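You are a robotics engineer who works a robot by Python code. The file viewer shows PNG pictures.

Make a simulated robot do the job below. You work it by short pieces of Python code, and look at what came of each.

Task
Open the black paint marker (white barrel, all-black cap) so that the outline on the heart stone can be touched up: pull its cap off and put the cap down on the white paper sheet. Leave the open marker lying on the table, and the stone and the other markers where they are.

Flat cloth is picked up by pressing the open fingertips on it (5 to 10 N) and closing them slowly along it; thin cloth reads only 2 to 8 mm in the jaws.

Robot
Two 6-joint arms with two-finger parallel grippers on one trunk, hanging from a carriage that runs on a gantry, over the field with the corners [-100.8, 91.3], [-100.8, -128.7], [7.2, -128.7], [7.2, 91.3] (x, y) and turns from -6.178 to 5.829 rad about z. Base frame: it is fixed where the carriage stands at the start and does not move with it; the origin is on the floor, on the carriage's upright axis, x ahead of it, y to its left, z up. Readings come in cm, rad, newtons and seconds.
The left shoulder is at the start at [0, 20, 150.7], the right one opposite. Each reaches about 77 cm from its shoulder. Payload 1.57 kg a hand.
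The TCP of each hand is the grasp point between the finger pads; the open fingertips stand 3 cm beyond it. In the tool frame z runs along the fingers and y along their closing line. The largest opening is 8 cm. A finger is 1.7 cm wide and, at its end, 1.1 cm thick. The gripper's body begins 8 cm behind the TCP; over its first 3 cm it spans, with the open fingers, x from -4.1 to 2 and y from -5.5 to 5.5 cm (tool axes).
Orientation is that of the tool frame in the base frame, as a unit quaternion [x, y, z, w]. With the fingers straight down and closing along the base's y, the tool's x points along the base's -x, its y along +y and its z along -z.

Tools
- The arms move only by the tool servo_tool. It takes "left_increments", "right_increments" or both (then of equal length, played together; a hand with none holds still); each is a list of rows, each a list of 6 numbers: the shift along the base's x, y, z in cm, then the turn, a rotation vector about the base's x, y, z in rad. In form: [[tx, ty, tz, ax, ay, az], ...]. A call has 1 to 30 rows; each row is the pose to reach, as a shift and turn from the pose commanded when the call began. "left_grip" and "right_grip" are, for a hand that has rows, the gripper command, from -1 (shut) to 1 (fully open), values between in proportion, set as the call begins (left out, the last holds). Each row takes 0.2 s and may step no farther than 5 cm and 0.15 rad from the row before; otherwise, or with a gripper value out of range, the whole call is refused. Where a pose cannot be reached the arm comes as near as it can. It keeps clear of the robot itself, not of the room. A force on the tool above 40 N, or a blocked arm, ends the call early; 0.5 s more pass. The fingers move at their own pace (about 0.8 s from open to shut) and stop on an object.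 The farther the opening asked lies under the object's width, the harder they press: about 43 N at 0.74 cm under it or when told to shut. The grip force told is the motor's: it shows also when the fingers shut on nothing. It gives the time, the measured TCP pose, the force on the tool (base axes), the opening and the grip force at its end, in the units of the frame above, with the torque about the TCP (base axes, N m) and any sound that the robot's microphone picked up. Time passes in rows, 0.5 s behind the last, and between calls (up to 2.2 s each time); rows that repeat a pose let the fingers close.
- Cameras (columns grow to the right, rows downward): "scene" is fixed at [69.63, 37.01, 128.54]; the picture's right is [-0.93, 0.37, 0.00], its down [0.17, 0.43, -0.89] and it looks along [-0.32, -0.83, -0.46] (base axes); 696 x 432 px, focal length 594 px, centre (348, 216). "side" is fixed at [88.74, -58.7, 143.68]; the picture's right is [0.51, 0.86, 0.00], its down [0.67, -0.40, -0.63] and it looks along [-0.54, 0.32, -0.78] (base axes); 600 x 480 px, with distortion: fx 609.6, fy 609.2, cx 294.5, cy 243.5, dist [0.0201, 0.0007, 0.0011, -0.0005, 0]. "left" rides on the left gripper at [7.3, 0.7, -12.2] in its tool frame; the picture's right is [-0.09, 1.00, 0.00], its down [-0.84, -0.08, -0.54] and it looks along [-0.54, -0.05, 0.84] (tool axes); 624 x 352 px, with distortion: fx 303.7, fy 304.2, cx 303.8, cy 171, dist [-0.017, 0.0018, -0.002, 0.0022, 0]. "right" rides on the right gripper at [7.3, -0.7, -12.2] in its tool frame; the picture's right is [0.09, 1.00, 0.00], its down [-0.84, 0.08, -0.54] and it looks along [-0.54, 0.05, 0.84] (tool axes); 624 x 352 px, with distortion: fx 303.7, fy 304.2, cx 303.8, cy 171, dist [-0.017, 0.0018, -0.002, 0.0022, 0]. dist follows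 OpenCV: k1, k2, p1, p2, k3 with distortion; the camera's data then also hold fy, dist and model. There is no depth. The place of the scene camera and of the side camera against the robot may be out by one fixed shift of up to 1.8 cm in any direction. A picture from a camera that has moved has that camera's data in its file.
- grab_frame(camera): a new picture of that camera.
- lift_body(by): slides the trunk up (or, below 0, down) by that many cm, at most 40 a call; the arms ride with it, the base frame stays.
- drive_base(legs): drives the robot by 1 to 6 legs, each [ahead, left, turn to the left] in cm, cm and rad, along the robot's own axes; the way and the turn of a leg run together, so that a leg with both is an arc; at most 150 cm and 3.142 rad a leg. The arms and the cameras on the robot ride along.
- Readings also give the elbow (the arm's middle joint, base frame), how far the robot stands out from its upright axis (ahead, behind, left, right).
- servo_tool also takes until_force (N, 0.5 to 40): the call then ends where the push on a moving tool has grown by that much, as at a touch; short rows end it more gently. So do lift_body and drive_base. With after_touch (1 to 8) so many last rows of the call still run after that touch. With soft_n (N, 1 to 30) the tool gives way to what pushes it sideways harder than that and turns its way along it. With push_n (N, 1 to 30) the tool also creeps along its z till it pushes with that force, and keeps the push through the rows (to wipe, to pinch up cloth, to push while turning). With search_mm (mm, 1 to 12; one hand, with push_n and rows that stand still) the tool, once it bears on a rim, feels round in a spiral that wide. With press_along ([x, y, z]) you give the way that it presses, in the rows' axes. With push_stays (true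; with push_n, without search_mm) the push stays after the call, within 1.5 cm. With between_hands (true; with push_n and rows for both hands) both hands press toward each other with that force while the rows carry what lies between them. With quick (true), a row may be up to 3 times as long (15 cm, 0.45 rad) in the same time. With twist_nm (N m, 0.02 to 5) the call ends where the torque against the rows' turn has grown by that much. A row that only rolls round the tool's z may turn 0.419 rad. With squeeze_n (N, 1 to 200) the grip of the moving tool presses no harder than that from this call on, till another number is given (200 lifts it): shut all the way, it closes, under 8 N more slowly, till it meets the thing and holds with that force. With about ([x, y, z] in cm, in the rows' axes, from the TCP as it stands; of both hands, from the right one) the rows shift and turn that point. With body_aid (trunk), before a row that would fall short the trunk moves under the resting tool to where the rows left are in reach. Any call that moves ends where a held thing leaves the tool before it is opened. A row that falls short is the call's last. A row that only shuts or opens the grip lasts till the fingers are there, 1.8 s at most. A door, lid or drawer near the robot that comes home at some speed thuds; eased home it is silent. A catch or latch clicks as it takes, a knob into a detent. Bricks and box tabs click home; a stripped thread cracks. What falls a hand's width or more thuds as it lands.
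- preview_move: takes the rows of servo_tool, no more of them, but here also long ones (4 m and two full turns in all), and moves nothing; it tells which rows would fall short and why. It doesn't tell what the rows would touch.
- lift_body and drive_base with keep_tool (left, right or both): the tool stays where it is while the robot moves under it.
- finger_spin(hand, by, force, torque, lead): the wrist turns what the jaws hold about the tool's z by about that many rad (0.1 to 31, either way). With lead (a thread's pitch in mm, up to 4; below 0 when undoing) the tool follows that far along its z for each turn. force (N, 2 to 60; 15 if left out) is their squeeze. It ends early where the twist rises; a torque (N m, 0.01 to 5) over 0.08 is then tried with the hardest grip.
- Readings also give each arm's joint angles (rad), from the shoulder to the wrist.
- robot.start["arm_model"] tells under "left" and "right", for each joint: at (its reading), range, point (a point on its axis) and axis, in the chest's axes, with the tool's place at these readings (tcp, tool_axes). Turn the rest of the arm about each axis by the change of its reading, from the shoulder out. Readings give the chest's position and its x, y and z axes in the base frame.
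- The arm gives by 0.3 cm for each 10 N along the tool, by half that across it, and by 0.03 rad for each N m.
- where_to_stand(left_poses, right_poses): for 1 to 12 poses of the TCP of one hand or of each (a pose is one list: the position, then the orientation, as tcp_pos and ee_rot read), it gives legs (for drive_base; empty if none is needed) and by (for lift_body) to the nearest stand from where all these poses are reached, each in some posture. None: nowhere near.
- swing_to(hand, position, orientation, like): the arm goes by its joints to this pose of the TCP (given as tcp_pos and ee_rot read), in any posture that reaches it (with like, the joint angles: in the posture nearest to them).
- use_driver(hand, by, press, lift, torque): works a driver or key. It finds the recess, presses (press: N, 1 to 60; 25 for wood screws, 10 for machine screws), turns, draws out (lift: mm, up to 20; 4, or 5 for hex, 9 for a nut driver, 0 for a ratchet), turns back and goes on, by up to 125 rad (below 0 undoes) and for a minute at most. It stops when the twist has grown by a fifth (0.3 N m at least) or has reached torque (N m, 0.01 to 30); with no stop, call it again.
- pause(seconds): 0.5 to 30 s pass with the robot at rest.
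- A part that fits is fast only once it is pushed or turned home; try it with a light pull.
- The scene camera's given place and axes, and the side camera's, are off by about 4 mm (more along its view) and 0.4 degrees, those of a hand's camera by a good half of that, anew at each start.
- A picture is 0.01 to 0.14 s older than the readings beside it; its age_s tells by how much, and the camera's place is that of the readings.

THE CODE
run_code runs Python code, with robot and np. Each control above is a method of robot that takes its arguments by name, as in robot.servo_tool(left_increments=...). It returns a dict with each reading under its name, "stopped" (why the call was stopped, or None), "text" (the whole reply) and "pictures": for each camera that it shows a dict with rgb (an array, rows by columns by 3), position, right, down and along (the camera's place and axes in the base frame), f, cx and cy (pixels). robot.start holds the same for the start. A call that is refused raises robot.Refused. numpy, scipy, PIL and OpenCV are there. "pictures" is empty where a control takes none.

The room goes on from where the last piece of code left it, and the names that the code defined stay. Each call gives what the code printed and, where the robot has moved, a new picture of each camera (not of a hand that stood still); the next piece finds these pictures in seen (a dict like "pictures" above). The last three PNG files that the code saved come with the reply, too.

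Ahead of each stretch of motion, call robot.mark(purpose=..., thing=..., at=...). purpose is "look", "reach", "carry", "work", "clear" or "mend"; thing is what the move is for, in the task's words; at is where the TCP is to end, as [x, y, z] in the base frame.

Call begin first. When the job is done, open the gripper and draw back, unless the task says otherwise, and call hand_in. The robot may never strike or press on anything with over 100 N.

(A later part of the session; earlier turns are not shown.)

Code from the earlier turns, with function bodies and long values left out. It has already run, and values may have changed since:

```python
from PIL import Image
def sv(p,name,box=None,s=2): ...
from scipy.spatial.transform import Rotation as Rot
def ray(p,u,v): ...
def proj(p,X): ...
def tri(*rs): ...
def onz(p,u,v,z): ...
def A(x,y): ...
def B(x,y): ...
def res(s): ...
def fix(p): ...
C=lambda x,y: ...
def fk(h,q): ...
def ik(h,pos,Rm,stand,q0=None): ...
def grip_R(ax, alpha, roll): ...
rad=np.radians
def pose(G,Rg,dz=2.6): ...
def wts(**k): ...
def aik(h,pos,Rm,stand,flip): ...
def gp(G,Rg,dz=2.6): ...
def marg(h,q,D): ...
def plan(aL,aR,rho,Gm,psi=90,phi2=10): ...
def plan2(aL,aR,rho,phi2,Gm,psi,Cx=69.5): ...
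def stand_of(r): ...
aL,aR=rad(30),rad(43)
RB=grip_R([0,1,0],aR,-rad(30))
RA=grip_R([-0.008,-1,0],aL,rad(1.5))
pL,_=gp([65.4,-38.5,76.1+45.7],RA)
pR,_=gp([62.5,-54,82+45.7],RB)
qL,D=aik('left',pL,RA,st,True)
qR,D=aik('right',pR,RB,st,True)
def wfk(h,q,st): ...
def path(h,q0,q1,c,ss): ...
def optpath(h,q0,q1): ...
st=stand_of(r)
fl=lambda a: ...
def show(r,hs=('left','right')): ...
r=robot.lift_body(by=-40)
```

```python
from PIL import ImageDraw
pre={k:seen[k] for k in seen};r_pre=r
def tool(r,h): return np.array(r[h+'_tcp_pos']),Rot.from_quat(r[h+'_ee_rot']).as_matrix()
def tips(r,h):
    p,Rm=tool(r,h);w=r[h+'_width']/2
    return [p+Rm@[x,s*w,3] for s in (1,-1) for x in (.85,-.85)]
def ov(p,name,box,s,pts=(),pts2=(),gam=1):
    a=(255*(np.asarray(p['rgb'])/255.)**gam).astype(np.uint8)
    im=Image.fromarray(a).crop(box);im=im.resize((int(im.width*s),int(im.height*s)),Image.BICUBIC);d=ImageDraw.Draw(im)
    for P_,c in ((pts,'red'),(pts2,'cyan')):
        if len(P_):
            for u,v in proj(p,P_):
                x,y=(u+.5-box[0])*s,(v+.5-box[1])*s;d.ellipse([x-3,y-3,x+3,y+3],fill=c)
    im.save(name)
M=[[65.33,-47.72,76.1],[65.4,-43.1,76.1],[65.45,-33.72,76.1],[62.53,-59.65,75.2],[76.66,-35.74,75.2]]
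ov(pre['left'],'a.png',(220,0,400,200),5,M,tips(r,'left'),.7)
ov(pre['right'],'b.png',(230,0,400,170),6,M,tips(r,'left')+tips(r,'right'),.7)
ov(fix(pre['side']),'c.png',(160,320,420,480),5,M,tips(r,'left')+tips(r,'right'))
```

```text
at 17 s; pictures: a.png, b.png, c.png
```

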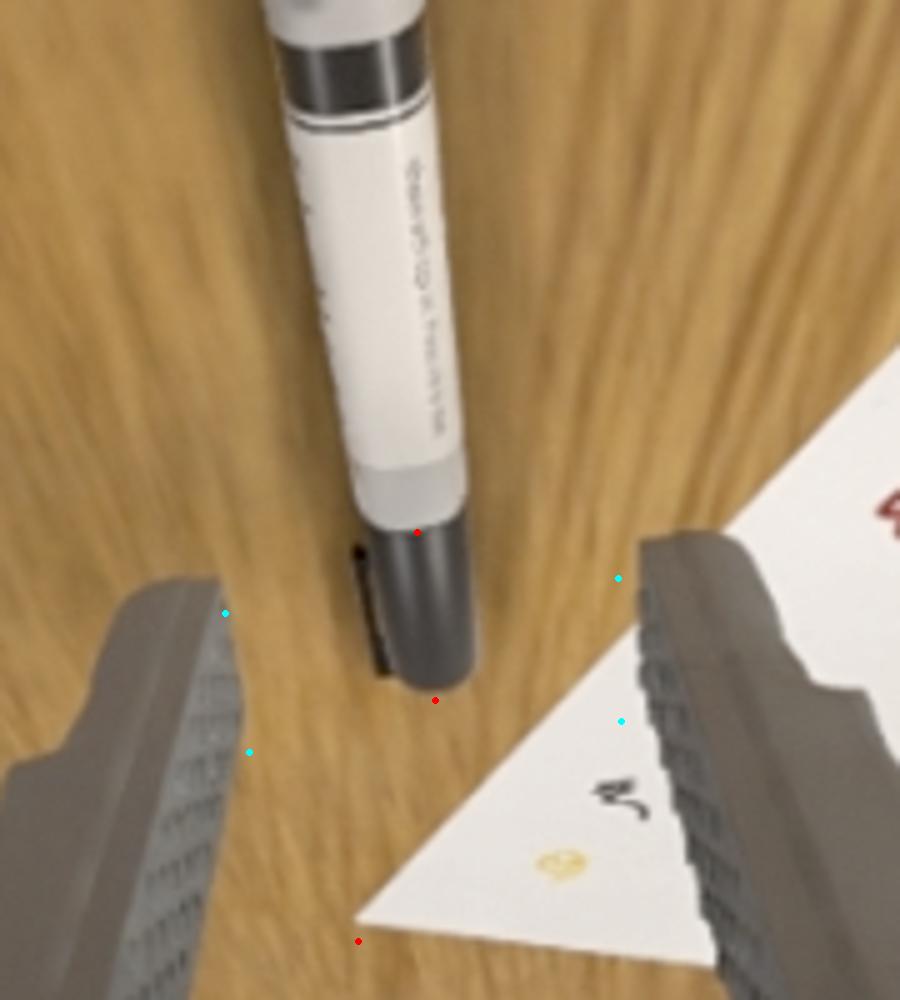

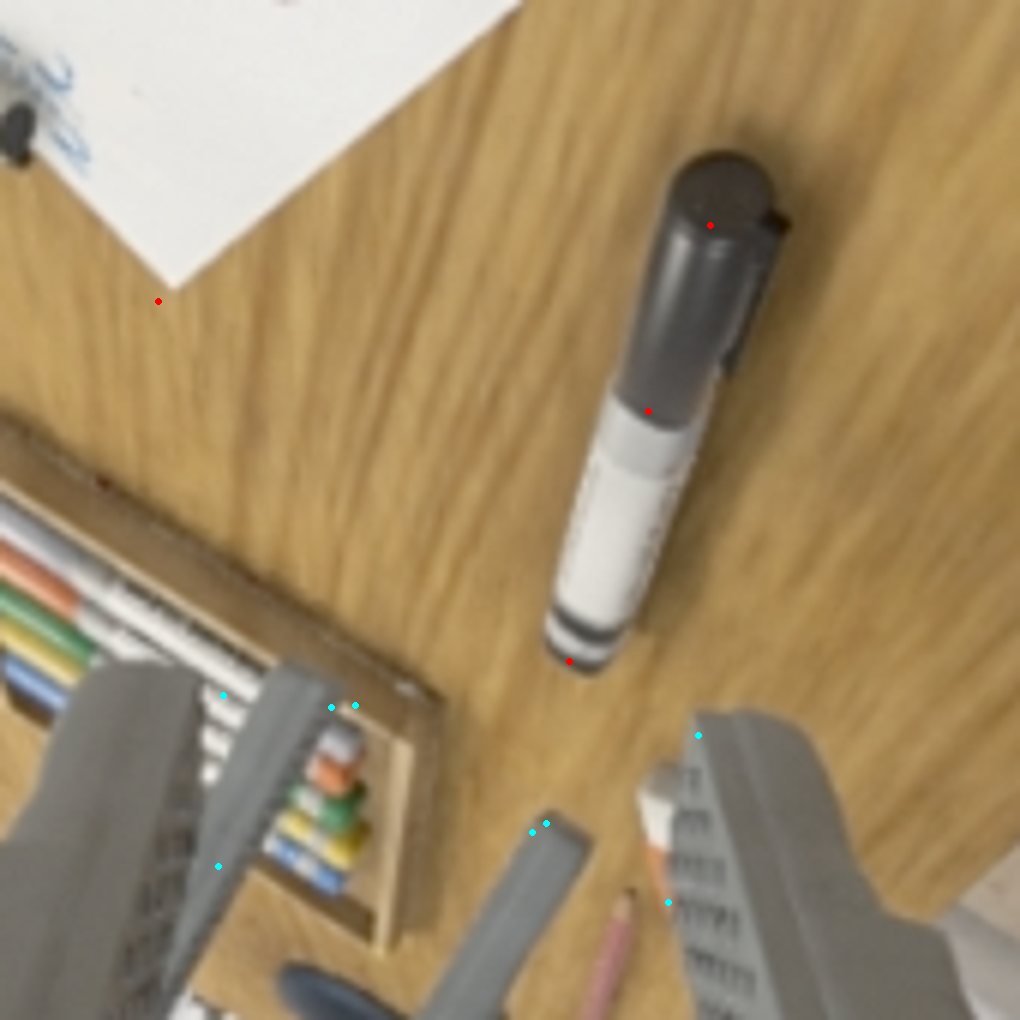

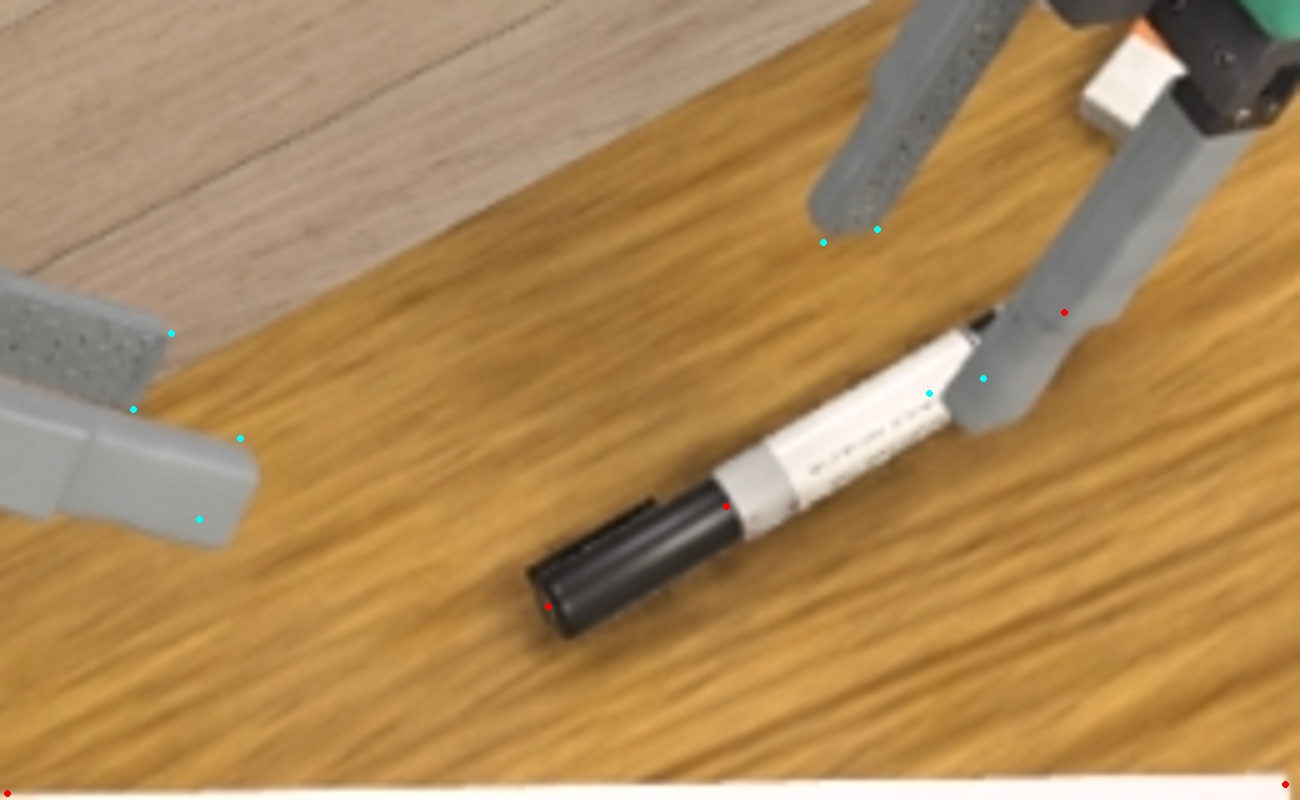

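```python
robot.mark(purpose='reach',thing='black paint marker',at=[65.25,-37.2,78.2])
r=robot.lift_body(by=-5.0);show(r)
dx=65.25-r['left_tcp_pos'][0];z0=r['left_tcp_pos'][2]
zs=np.r_[np.linspace(z0,78.5,4)[1:],np.arange(78.4,77.25,-.1)]
rw=[[dx*min(1,(i+1)/3),0,float(z-z0),0,0,0] for i,z in enumerate(zs)]
rw.append([dx,0,rw[-1][2]+0.2,0,0,0])
print(robot.preview_move(left_increments=rw)['text'])
r=robot.servo_tool(left_increments=rw[:-1],until_force=2.5);show(r)
```

```text
t 18.7 stopped None chest [6.81, -42.03, 105.9]
  left [65.42, -37.28, 79.01] [0.687, 0.679, -0.174, 0.191] F [0.2, -0.2, -0.7] T [0.01, 0.02, 0.0] w 4.19 0.1 q [0.215, 1.15, 0.0, 0.648, -2.616, 1.716, 1.719]
  right [61.49, -55.94, 84.49] [0.703, -0.568, -0.079, -0.421] F [0.5, 0.1, 0.2] T [-0.01, -0.02, -0.02] w 4.23 0.2 q [-0.086, 1.159, 0.0, 0.635, -2.309, 1.484, 1.232]
every row is in reach
t 21.2 stopped stopped in row 10 (left hand): the force on the tool changed by as much as was asked; the commanded pose now lies on the row's line, as far along as the tool got chest [6.81, -42.03, 105.89]
  left [65.24, -37.35, 78.13] [0.687, 0.679, -0.174, 0.191] F [-0.5, -0.4, 0.2] T [-0.05, 0.0, 0.01] w 4.19 0.1 q [0.213, 1.131, 0.0, 0.651, -2.618, 1.7, 1.714]
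  right [61.51, -55.77, 84.41] [0.703, -0.568, -0.079, -0.42] F [-0.2, -0.5, 0.0] T [-0.01, -0.01, 0.01] w 4.23 0.1 q [-0.086, 1.157, 0.0, 0.634, -2.307, 1.482, 1.23]
  > left joints allow a turn about the tool's z of: [4.712, -1.222]
  > stopped in row 10 (left hand): the force on the tool changed by as much as was asked; the commanded pose now lies on the row's line, as far along as the tool got
at 21 s; pictures: scene, right, left, side
```

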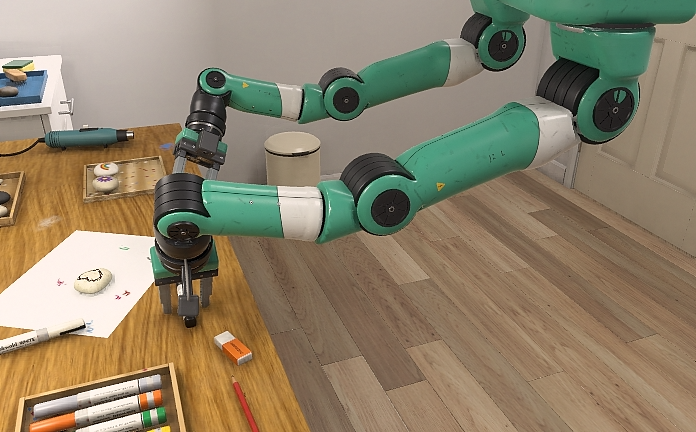

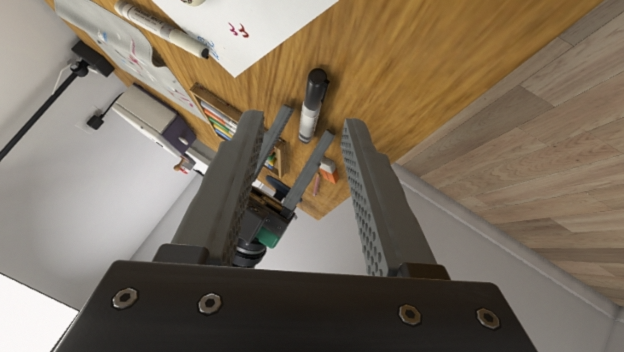

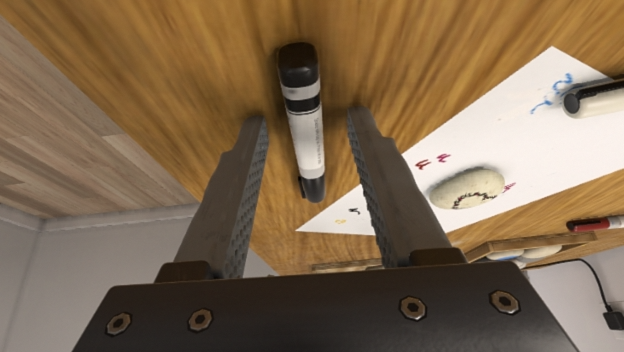

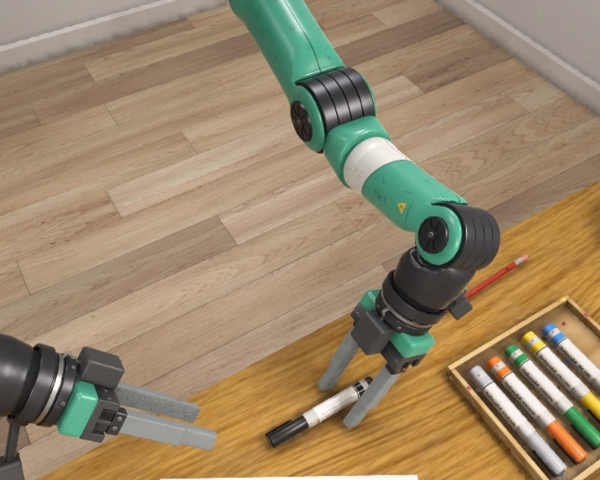

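```python
dn={k:seen[k] for k in seen};r_dn=r
M=[[65.25,-47.6,75.9],[65.3,-43.0,75.9],[65.33,-38.5,75.9],[65.35,-33.6,75.9],[62.45,-59.65,75.0],[76.6,-35.74,75.0]]
ov(dn['left'],'a.png',(220,20,400,240),5,M,tips(r,'left'),.7)
ov(dn['right'],'b.png',(230,40,400,180),6,M,tips(r,'left')+tips(r,'right'),.7)
ov(fix(dn['side']),'c.png',(160,320,420,480),5,M,tips(r,'left')+tips(r,'right'))
```

```text
at 21 s; pictures: a.png, b.png, c.png
```

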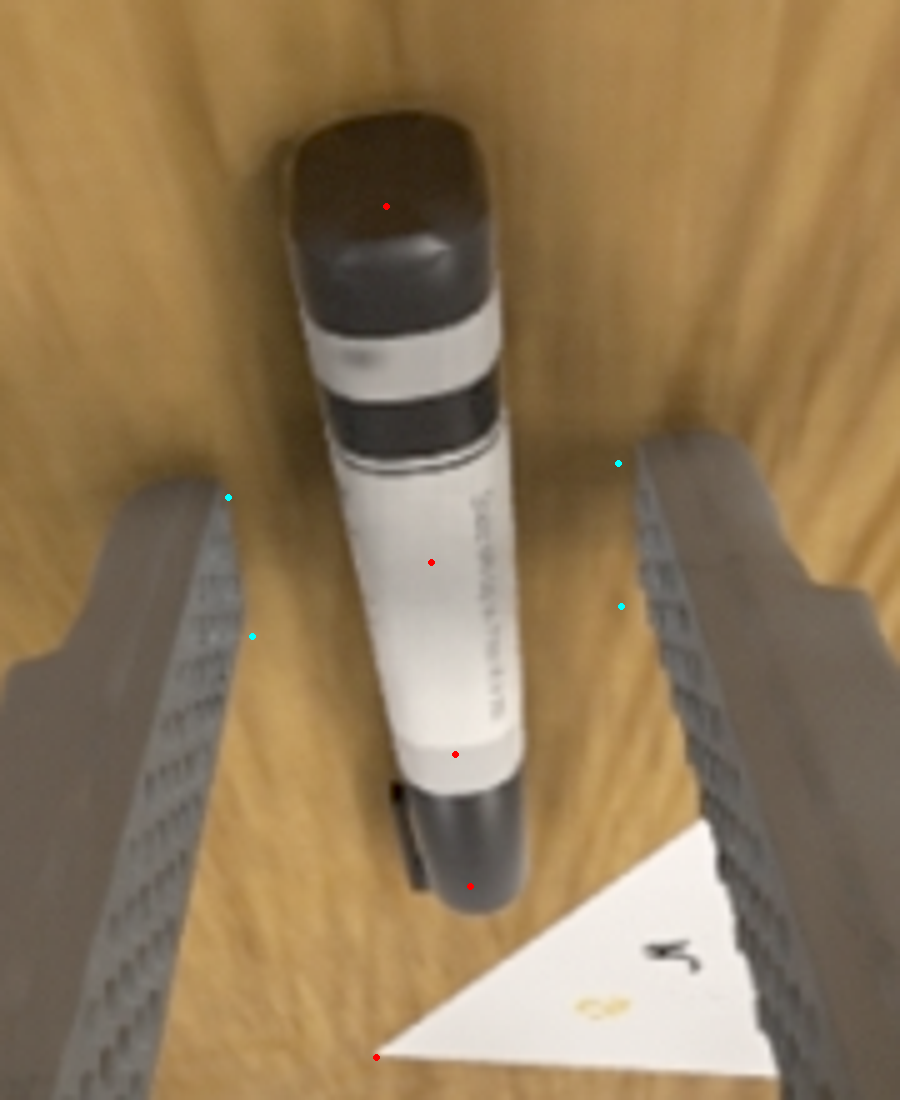

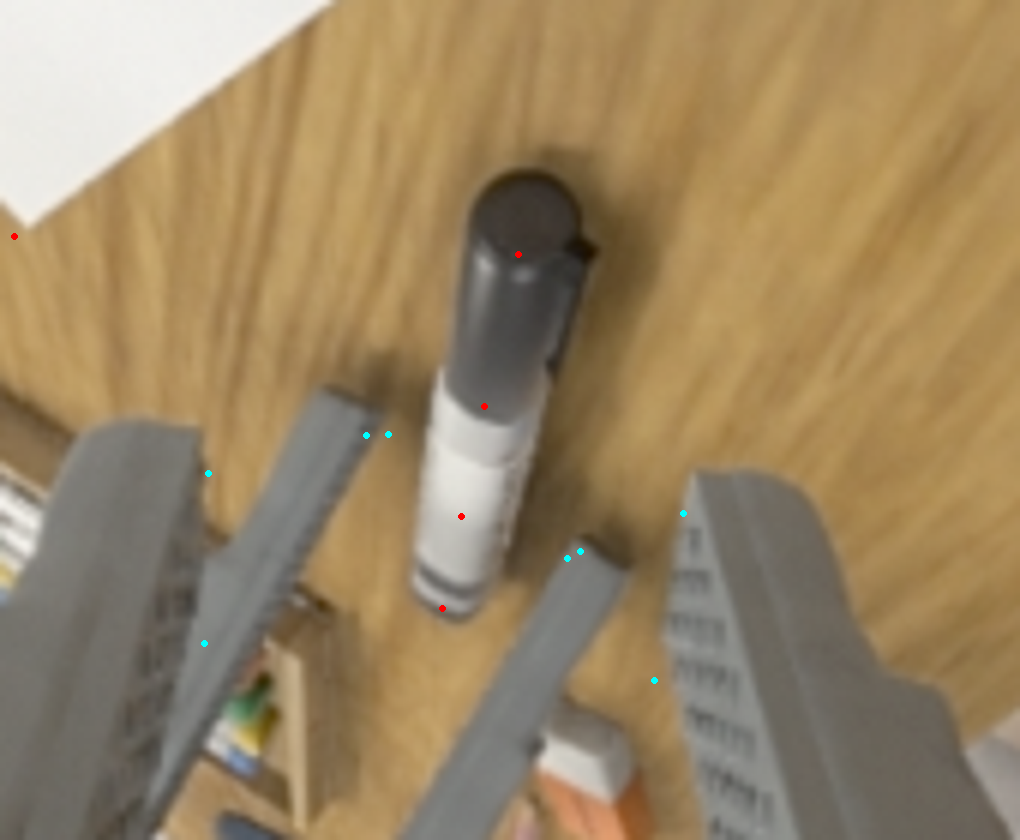

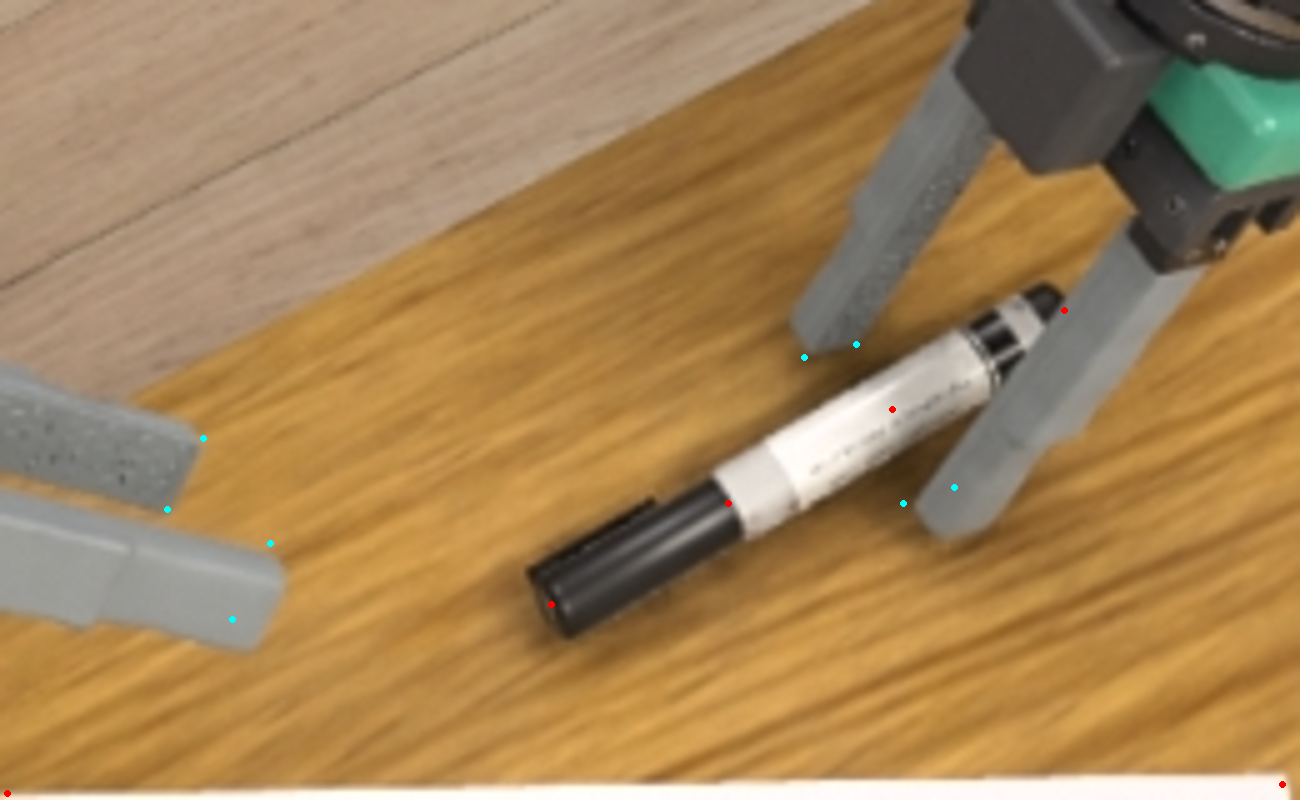

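```python
robot.mark(purpose='reach',thing='black paint marker',at=fl(r['left_tcp_pos']))
r=robot.servo_tool(left_increments=[[0,0,0.03,0,0,0]]*4,left_grip=-1);show(r)
r_g=r;st=stand_of(r)
for Gx,yaw,roll in [(62.5,8,20),(63,8,22),(63,0,28)]:
    ax=np.array([np.sin(rad(yaw)),np.cos(rad(yaw)),0]);Gm=np.array([Gx,-38.7,80.5])
    print(Gx,yaw,roll,*aik('left',*gp(Gm,grip_R(-ax,aL,rad(roll+1.5))),st,True))
    for d in (7,12):print('   ',*aik('right',*gp(Gm-d*ax,grip_R(ax,aR,-rad(roll))),st,True))
```

```text
t 22.6 stopped None chest [6.8, -42.03, 105.9]
  left [65.2, -37.29, 77.92] [0.687, 0.679, -0.174, 0.192] F [1.2, -0.4, 0.0] T [0.03, 0.02, -0.02] w 1.48 42.5 q [0.215, 1.134, 0.0, 0.642, -2.618, 1.698, 1.707]
  right [61.51, -55.77, 84.42] [0.702, -0.569, -0.078, -0.421] F [-0.1, 1.2, -0.3] T [0.0, 0.02, 0.06] w 4.23 0.1 q [-0.086, 1.157, 0.0, 0.634, -2.307, 1.482, 1.23]
  > left joints allow a turn about the tool's z of: [4.712, -1.222]
62.5 8 20 [ 0.22  0.82  0.    1.48 -2.55  1.91  1.69] 44.51629395183952
    [-0.27  1.06  0.    0.81 -2.44  1.45  1.63] 52.173994510072966
    [-0.17  1.04  0.    0.86 -2.4   1.53  1.58] 51.76888551464738
63 8 22 [ 0.22  0.81  0.    1.49 -2.55  1.88  1.67] 44.35351588770582
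    [-0.27  1.05  0.    0.81 -2.44  1.42  1.61] 52.118515499427374
    [-0.17  1.03  0.    0.87 -2.4   1.51  1.56] 51.706243304370844
63 0 28 [ 0.19  0.68  0.    1.71 -2.65  1.8   1.78] 40.747809831539946
    [-0.24  1.18  0.    0.5  -2.35  1.32  1.28] 53.80164498940532
    [-0.15  1.26  0.    0.33 -2.31  1.32  1.15] 54.17893540273263
at 23 s; pictures: scene, left, side
```

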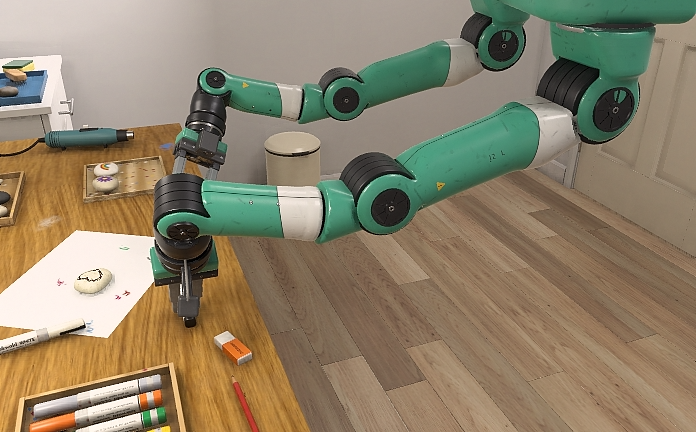

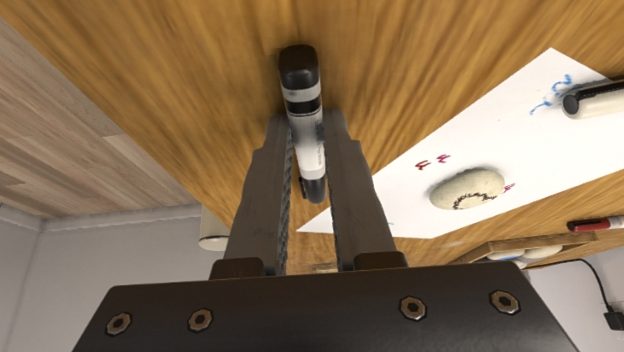

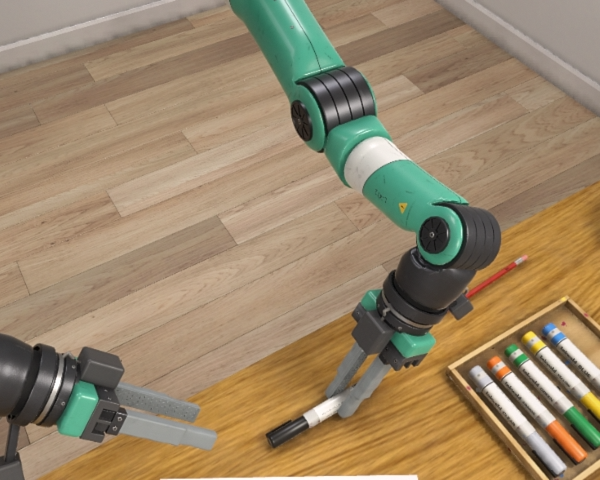

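```python
def sm(s): s=np.clip(s,0,1);return s*s*(3-2*s)
def mk(p0,R0,Gs,Rs,dz):
    return [fl(np.r_[G-dz*Rm[:,2]-p0,Rot.from_matrix(Rm@R0.T).as_rotvec()]) for G,Rm in zip(Gs,Rs)]
def rint(R0,R1,s): return Rot.from_rotvec(Rot.from_matrix(R1@R0.T).as_rotvec()*s).as_matrix()@R0
pg=np.array([65.22,-37.32,78.05]);Rg=tool(r,'left')[1]
yaw,roll=8,22
ax=np.array([np.sin(rad(yaw)),np.cos(rad(yaw)),0]);Gm=np.array([63,-38.7,80.5])
RM=grip_R(-ax,aL,rad(roll+1.5));RB2=grip_R(ax,aR,-rad(roll))
N=10;S_=np.linspace(0,1,N+1)[1:]
G0=pg+2.55*Rg[:,2]
rl=mk(pg,Rg,[G0+(Gm-G0)*np.array([sm((s-.15)/.85),sm((s-.15)/.85),sm(s/.8)]) for s in S_],[rint(Rg,RM,sm((s-.15)/.85)) for s in S_],2.55)
p0,R0=tool(r,'right');G0r=p0+2.65*R0[:,2];G1r=Gm-12*ax
rr=mk(p0,R0,[G0r+(G1r-G0r)*sm(s) for s in S_],[rint(R0,RB2,sm(s)) for s in S_],2.65)
t=robot.preview_move(left_increments=rl,right_increments=rr)['text'];print(t)
if 'every row' in t:
    robot.mark(purpose='carry',thing='black paint marker',at=fl(Gm-2.55*RM[:,2]))
    r=robot.servo_tool(left_increments=rl,right_increments=rr);show(r)
```

```text
every row is in reach
t 25.1 stopped None chest [6.81, -42.03, 105.9]
  left [62.35, -37.11, 82.58] [0.748, 0.581, -0.064, 0.313] F [-0.5, -0.7, 0.1] T [0.04, -0.02, -0.02] w 1.48 42.5 q [0.229, 0.806, 0.0, 1.494, -2.55, 1.887, 1.674]
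  right [60.44, -52.36, 82.28] [0.652, -0.643, -0.104, -0.389] F [-0.3, 0.3, -1.1] T [0.02, 0.01, -0.01] w 4.23 0.0 q [-0.168, 1.031, 0.0, 0.86, -2.396, 1.504, 1.55]
  > left joints allow a turn about the tool's z of: [4.538, -1.222]
  > right joints allow a turn about the tool's z of: [1.396, -4.538]
at 25 s; pictures: scene, right, left, side
```

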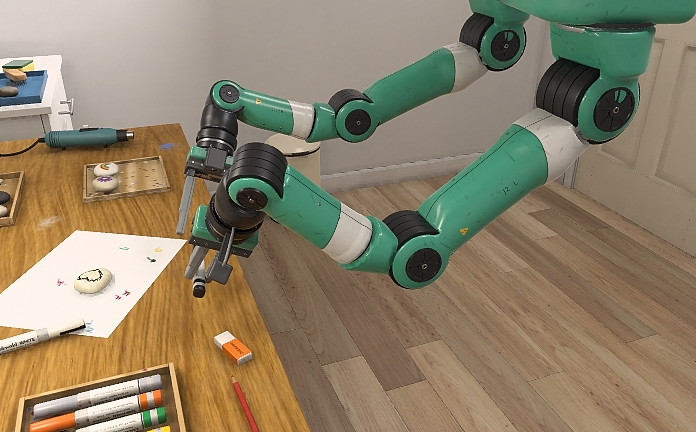

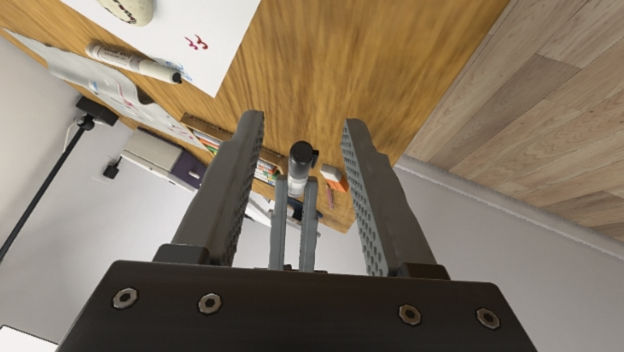

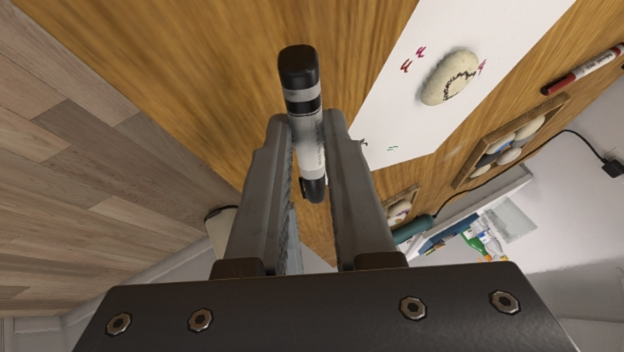

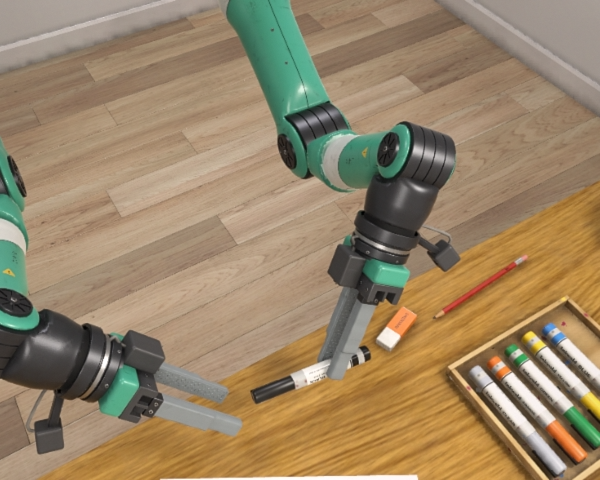

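```python
up={k:seen[k] for k in seen};r_up=r
M=[Gm-9.0*ax,Gm-4.4*ax,Gm+5*ax]
ov(up['right'],'b.png',(240,90,380,220),8,M,tips(r,'left')+tips(r,'right'),.7)
ov(fix(up['side']),'c.png',(180,320,400,460),6,M,tips(r,'left')+tips(r,'right'))
ov(up['left'],'a.png',(240,30,380,240),5,M,tips(r,'left')+tips(r,'right'),.7)
```

```text
at 25 s; pictures: b.png, c.png, a.png
```

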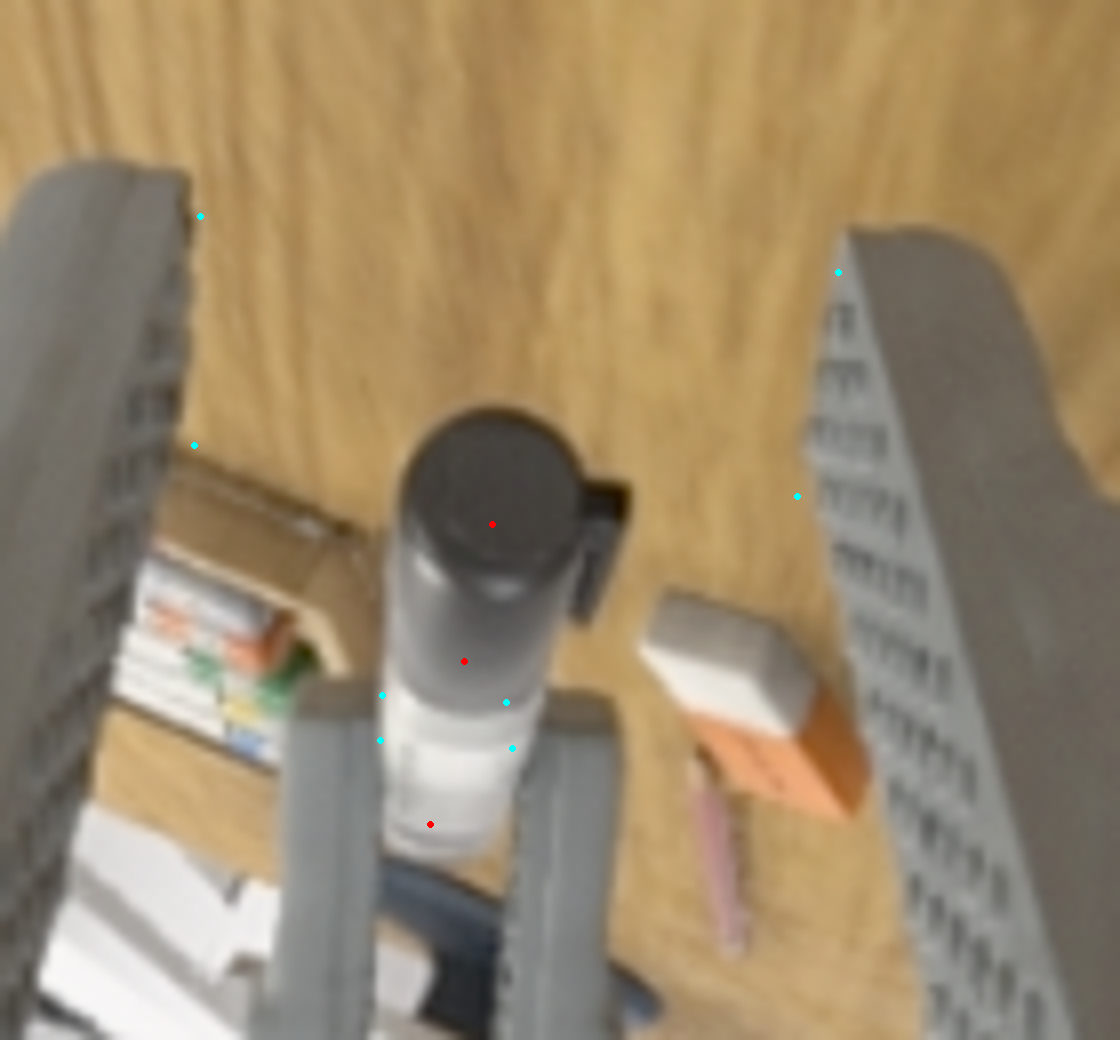

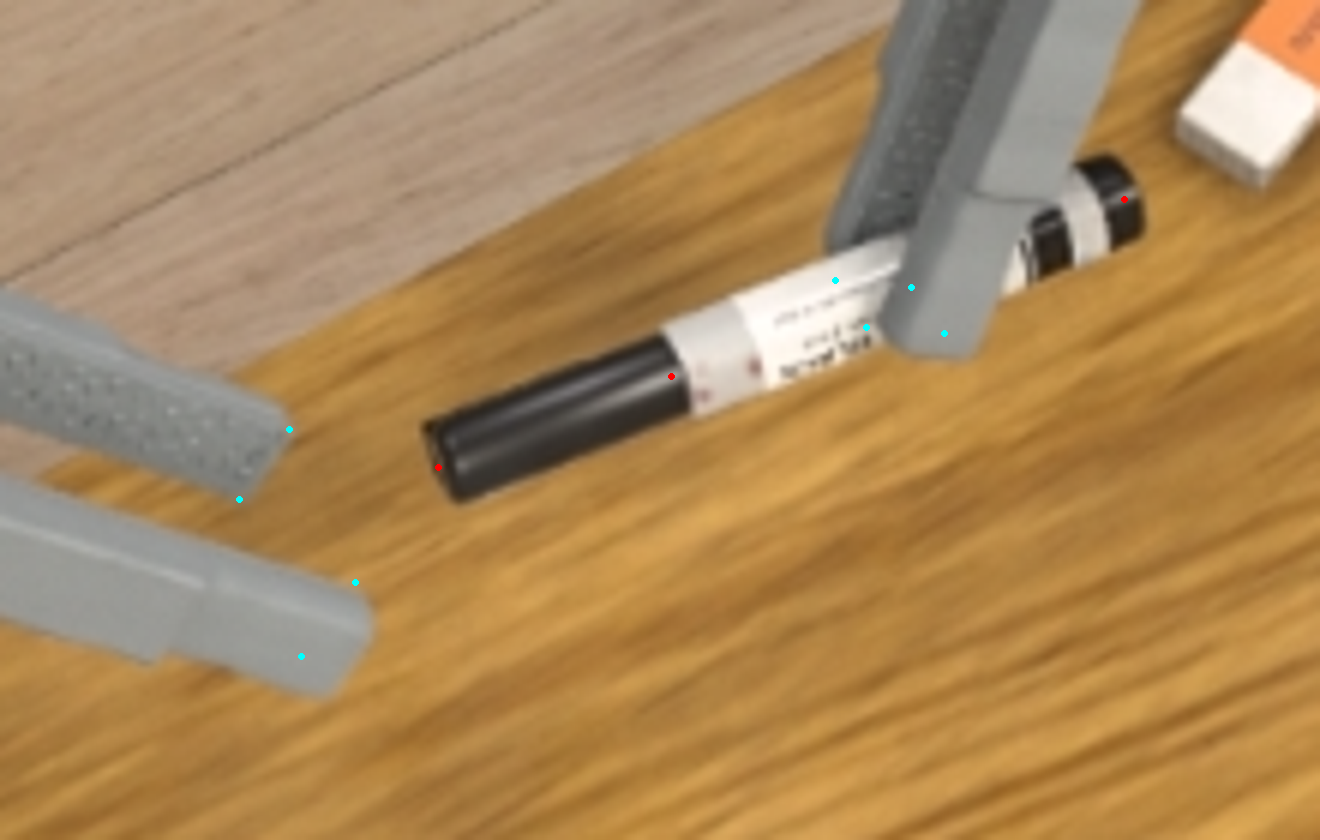

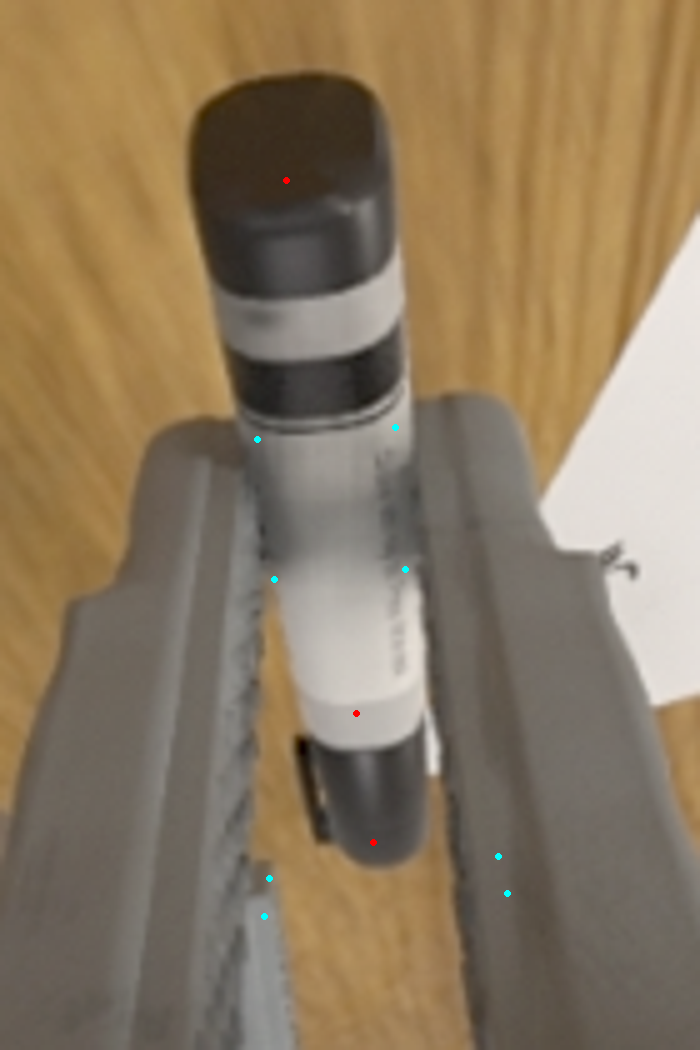

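```python
pR1=G1r-2.65*RB2[:,2]
G2r=Gm-6.8*ax+0.16*RB2[:,1]
N=6;S_=np.linspace(0,1,N+1)[1:]
rr=mk(pR1,RB2,[G1r+(G2r-G1r)*sm(s) for s in S_],[RB2]*N,2.65)
t=robot.preview_move(right_increments=rr)['text'];print(t)
if 'every row' in t:
    robot.mark(purpose='reach',thing='cap of the black paint marker',at=fl(G2r-2.65*RB2[:,2]))
    r=robot.servo_tool(right_increments=rr,right_grip=-0.2);show(r)
    Pn=r['pictures']
    ov(Pn['right'],'b.png',(240,70,380,200),8,M,tips(r,'right'),.7)
    ov(fix(Pn['side']),'c.png',(180,320,400,460),6,M,tips(r,'left')+tips(r,'right'))
```

```text
every row is in reach
t 26.7 stopped None chest [6.8, -42.03, 105.9]
  left [62.34, -37.11, 82.57] [0.749, 0.581, -0.064, 0.312] F [0.2, -0.6, 0.3] T [0.02, -0.01, 0.01] w 1.48 43.2 q [0.229, 0.808, 0.0, 1.492, -2.55, 1.888, 1.674]
  right [60.89, -47.21, 82.11] [0.652, -0.643, -0.104, -0.389] F [-0.6, 0.6, -0.4] T [0.0, -0.02, 0.01] w 3.22 0.0 q [-0.269, 1.042, 0.0, 0.834, -2.435, 1.429, 1.613]
  > right joints allow a turn about the tool's z of: [1.396, -4.538]
Traceback (most recent call last):
  File "code21", line 11, in <module>
    ov(Pn['right'],'b.png',(240,70,380,200),8,M,tips(r,'right'),.7)
       ~~^^^^^^^^^
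KeyError: 'right'
at 27 s; pictures: scene, right, side
```

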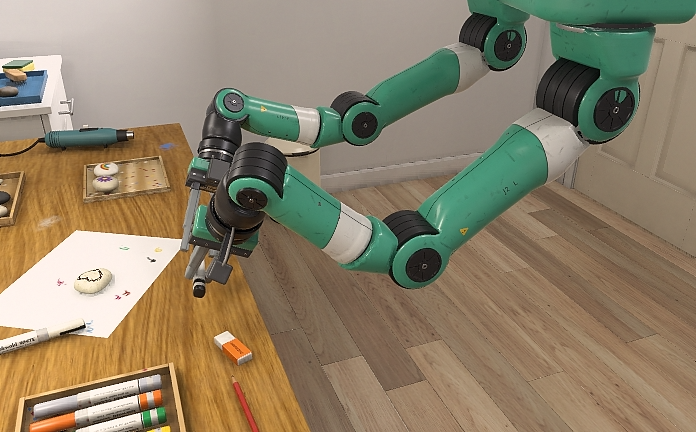

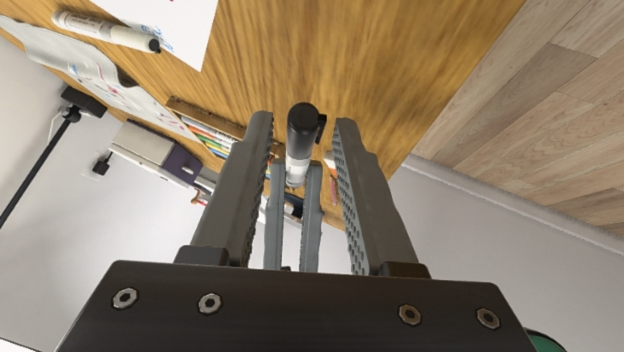

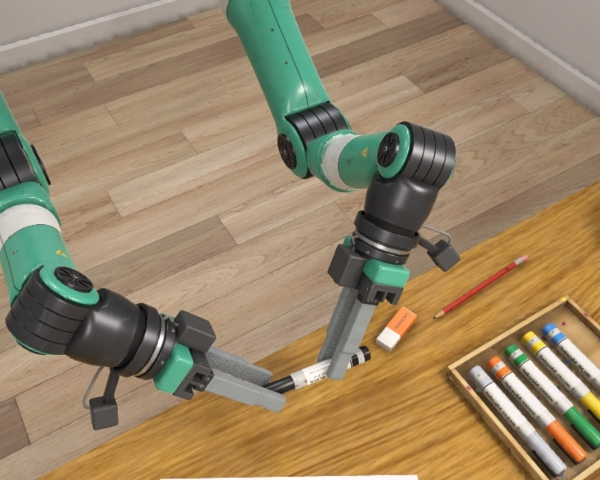

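```python
Pn=dict(seen)
ov(Pn['right'],'b.png',(240,70,380,200),8,M+[Gm-6.8*ax],tips(r,'right'),.7)
ov(fix(Pn['side']),'c.png',(180,320,400,460),6,M,tips(r,'left')+tips(r,'right'))
print(G2r-2.65*RB2[:,2])
```

```text
[ 60.94 -47.1   82.24]
at 27 s; pictures: b.png, c.png
```

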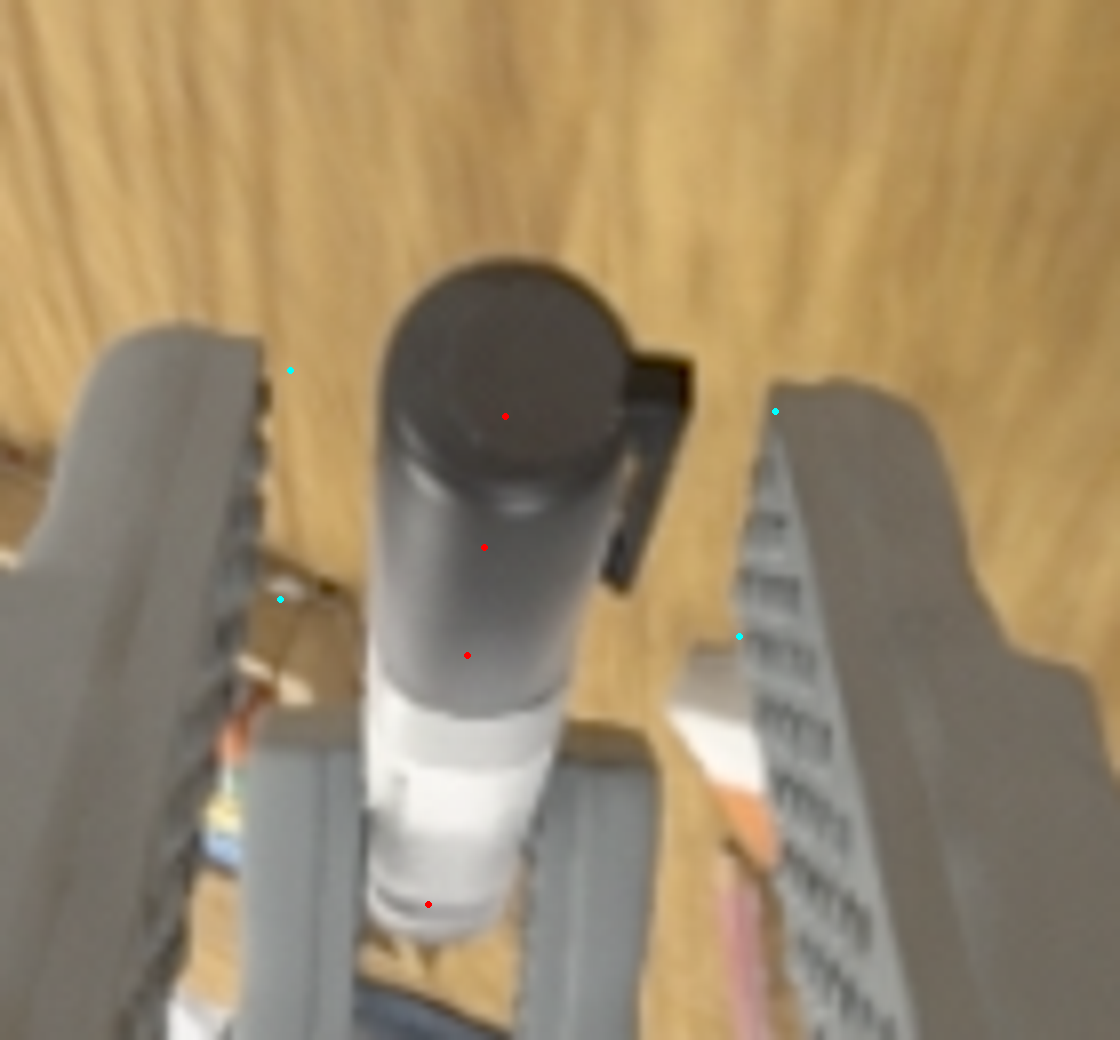

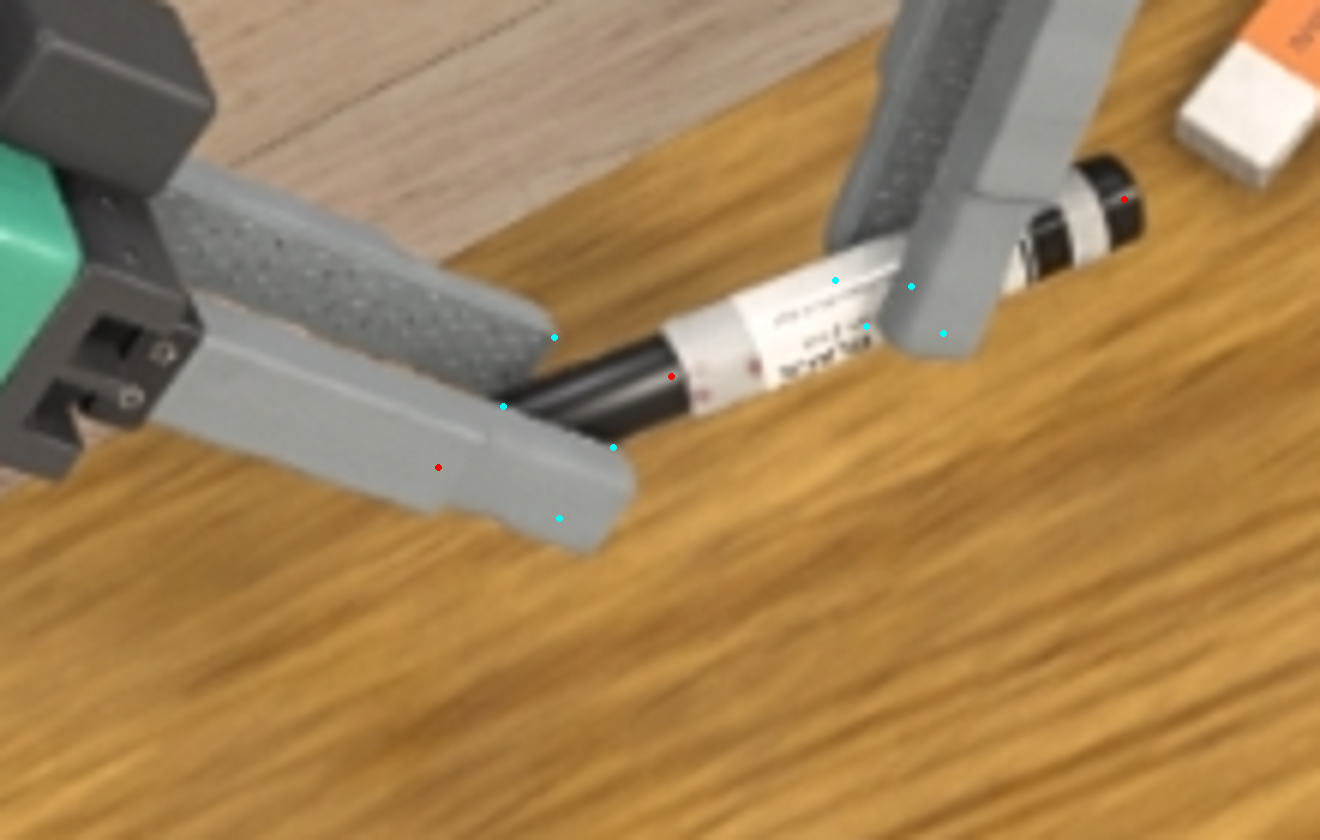

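```python
d=0.08*RB2[:,1]
robot.mark(purpose='reach',thing='cap of the black paint marker',at=fl(G2r-2.65*RB2[:,2]+d))
r=robot.servo_tool(right_increments=[fl(np.r_[d,0,0,0])]*4,right_grip=-1);show(r)
```

```text
t 28.0 stopped None chest [6.8, -42.03, 105.9]
  left [62.36, -37.12, 82.58] [0.748, 0.582, -0.064, 0.313] F [0.7, -0.9, -0.1] T [0.01, -0.01, 0.08] w 1.48 43.2 q [0.229, 0.806, 0.0, 1.494, -2.55, 1.887, 1.676]
  right [60.88, -47.2, 82.09] [0.652, -0.642, -0.105, -0.389] F [0.1, 0.8, -0.4] T [-0.03, 0.0, -0.01] w 1.72 43.0 q [-0.269, 1.042, 0.0, 0.834, -2.435, 1.429, 1.613]
  > right joints allow a turn about the tool's z of: [1.396, -4.538]
at 28 s; pictures: scene, right, side
```

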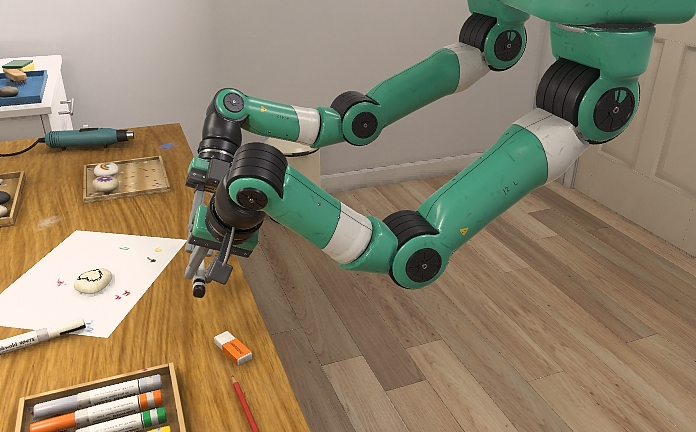

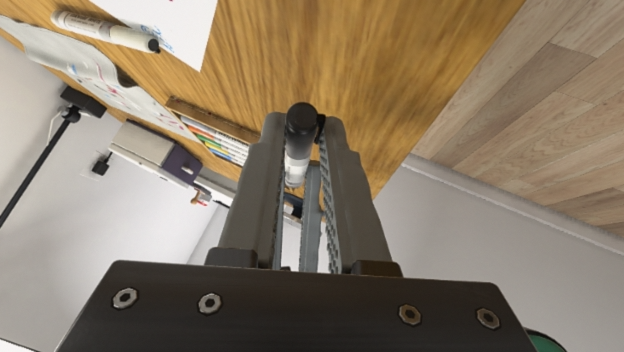

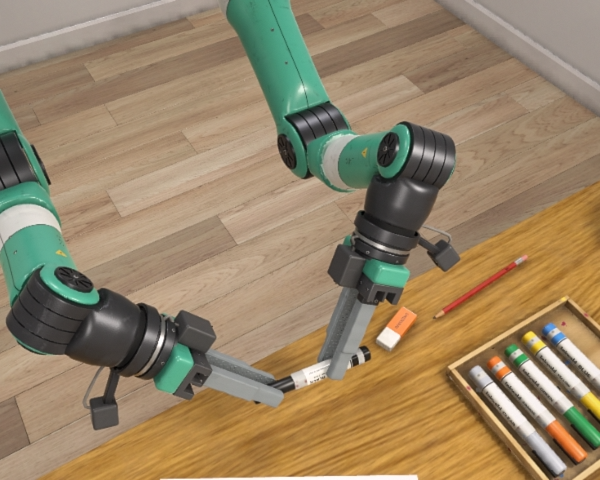

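```python
gr=dict(seen)
steps=[.15]*10+[.2,.25,.3,.4,.5,.6,.6,.55,.4,.2]
ds=np.cumsum(steps);print(ds[-1])
rr=[fl(np.r_[-ax*d,0,0,0]) for d in ds]
robot.mark(purpose='work',thing='cap of the black paint marker',at=fl(np.array(r['right_tcp_pos'])-ax*ds[-1]))
r=robot.servo_tool(right_increments=rr);show(r)
```

```text
5.5
t 32.5 stopped None chest [6.8, -42.03, 105.9]
  left [62.34, -37.12, 82.57] [0.749, 0.581, -0.064, 0.313] F [-0.8, -0.1, 0.3] T [0.0, 0.01, 0.04] w 1.48 42.7 q [0.229, 0.806, 0.0, 1.492, -2.55, 1.888, 1.674]
  right [60.12, -52.61, 82.07] [0.652, -0.642, -0.105, -0.389] F [-0.3, 0.0, 0.7] T [-0.05, -0.01, -0.01] w 1.72 43.2 q [-0.162, 1.018, 0.0, 0.89, -2.396, 1.518, 1.557]
  > right joints allow a turn about the tool's z of: [1.396, -4.538]
  > heard: pop
at 32 s; pictures: scene, right, side
```

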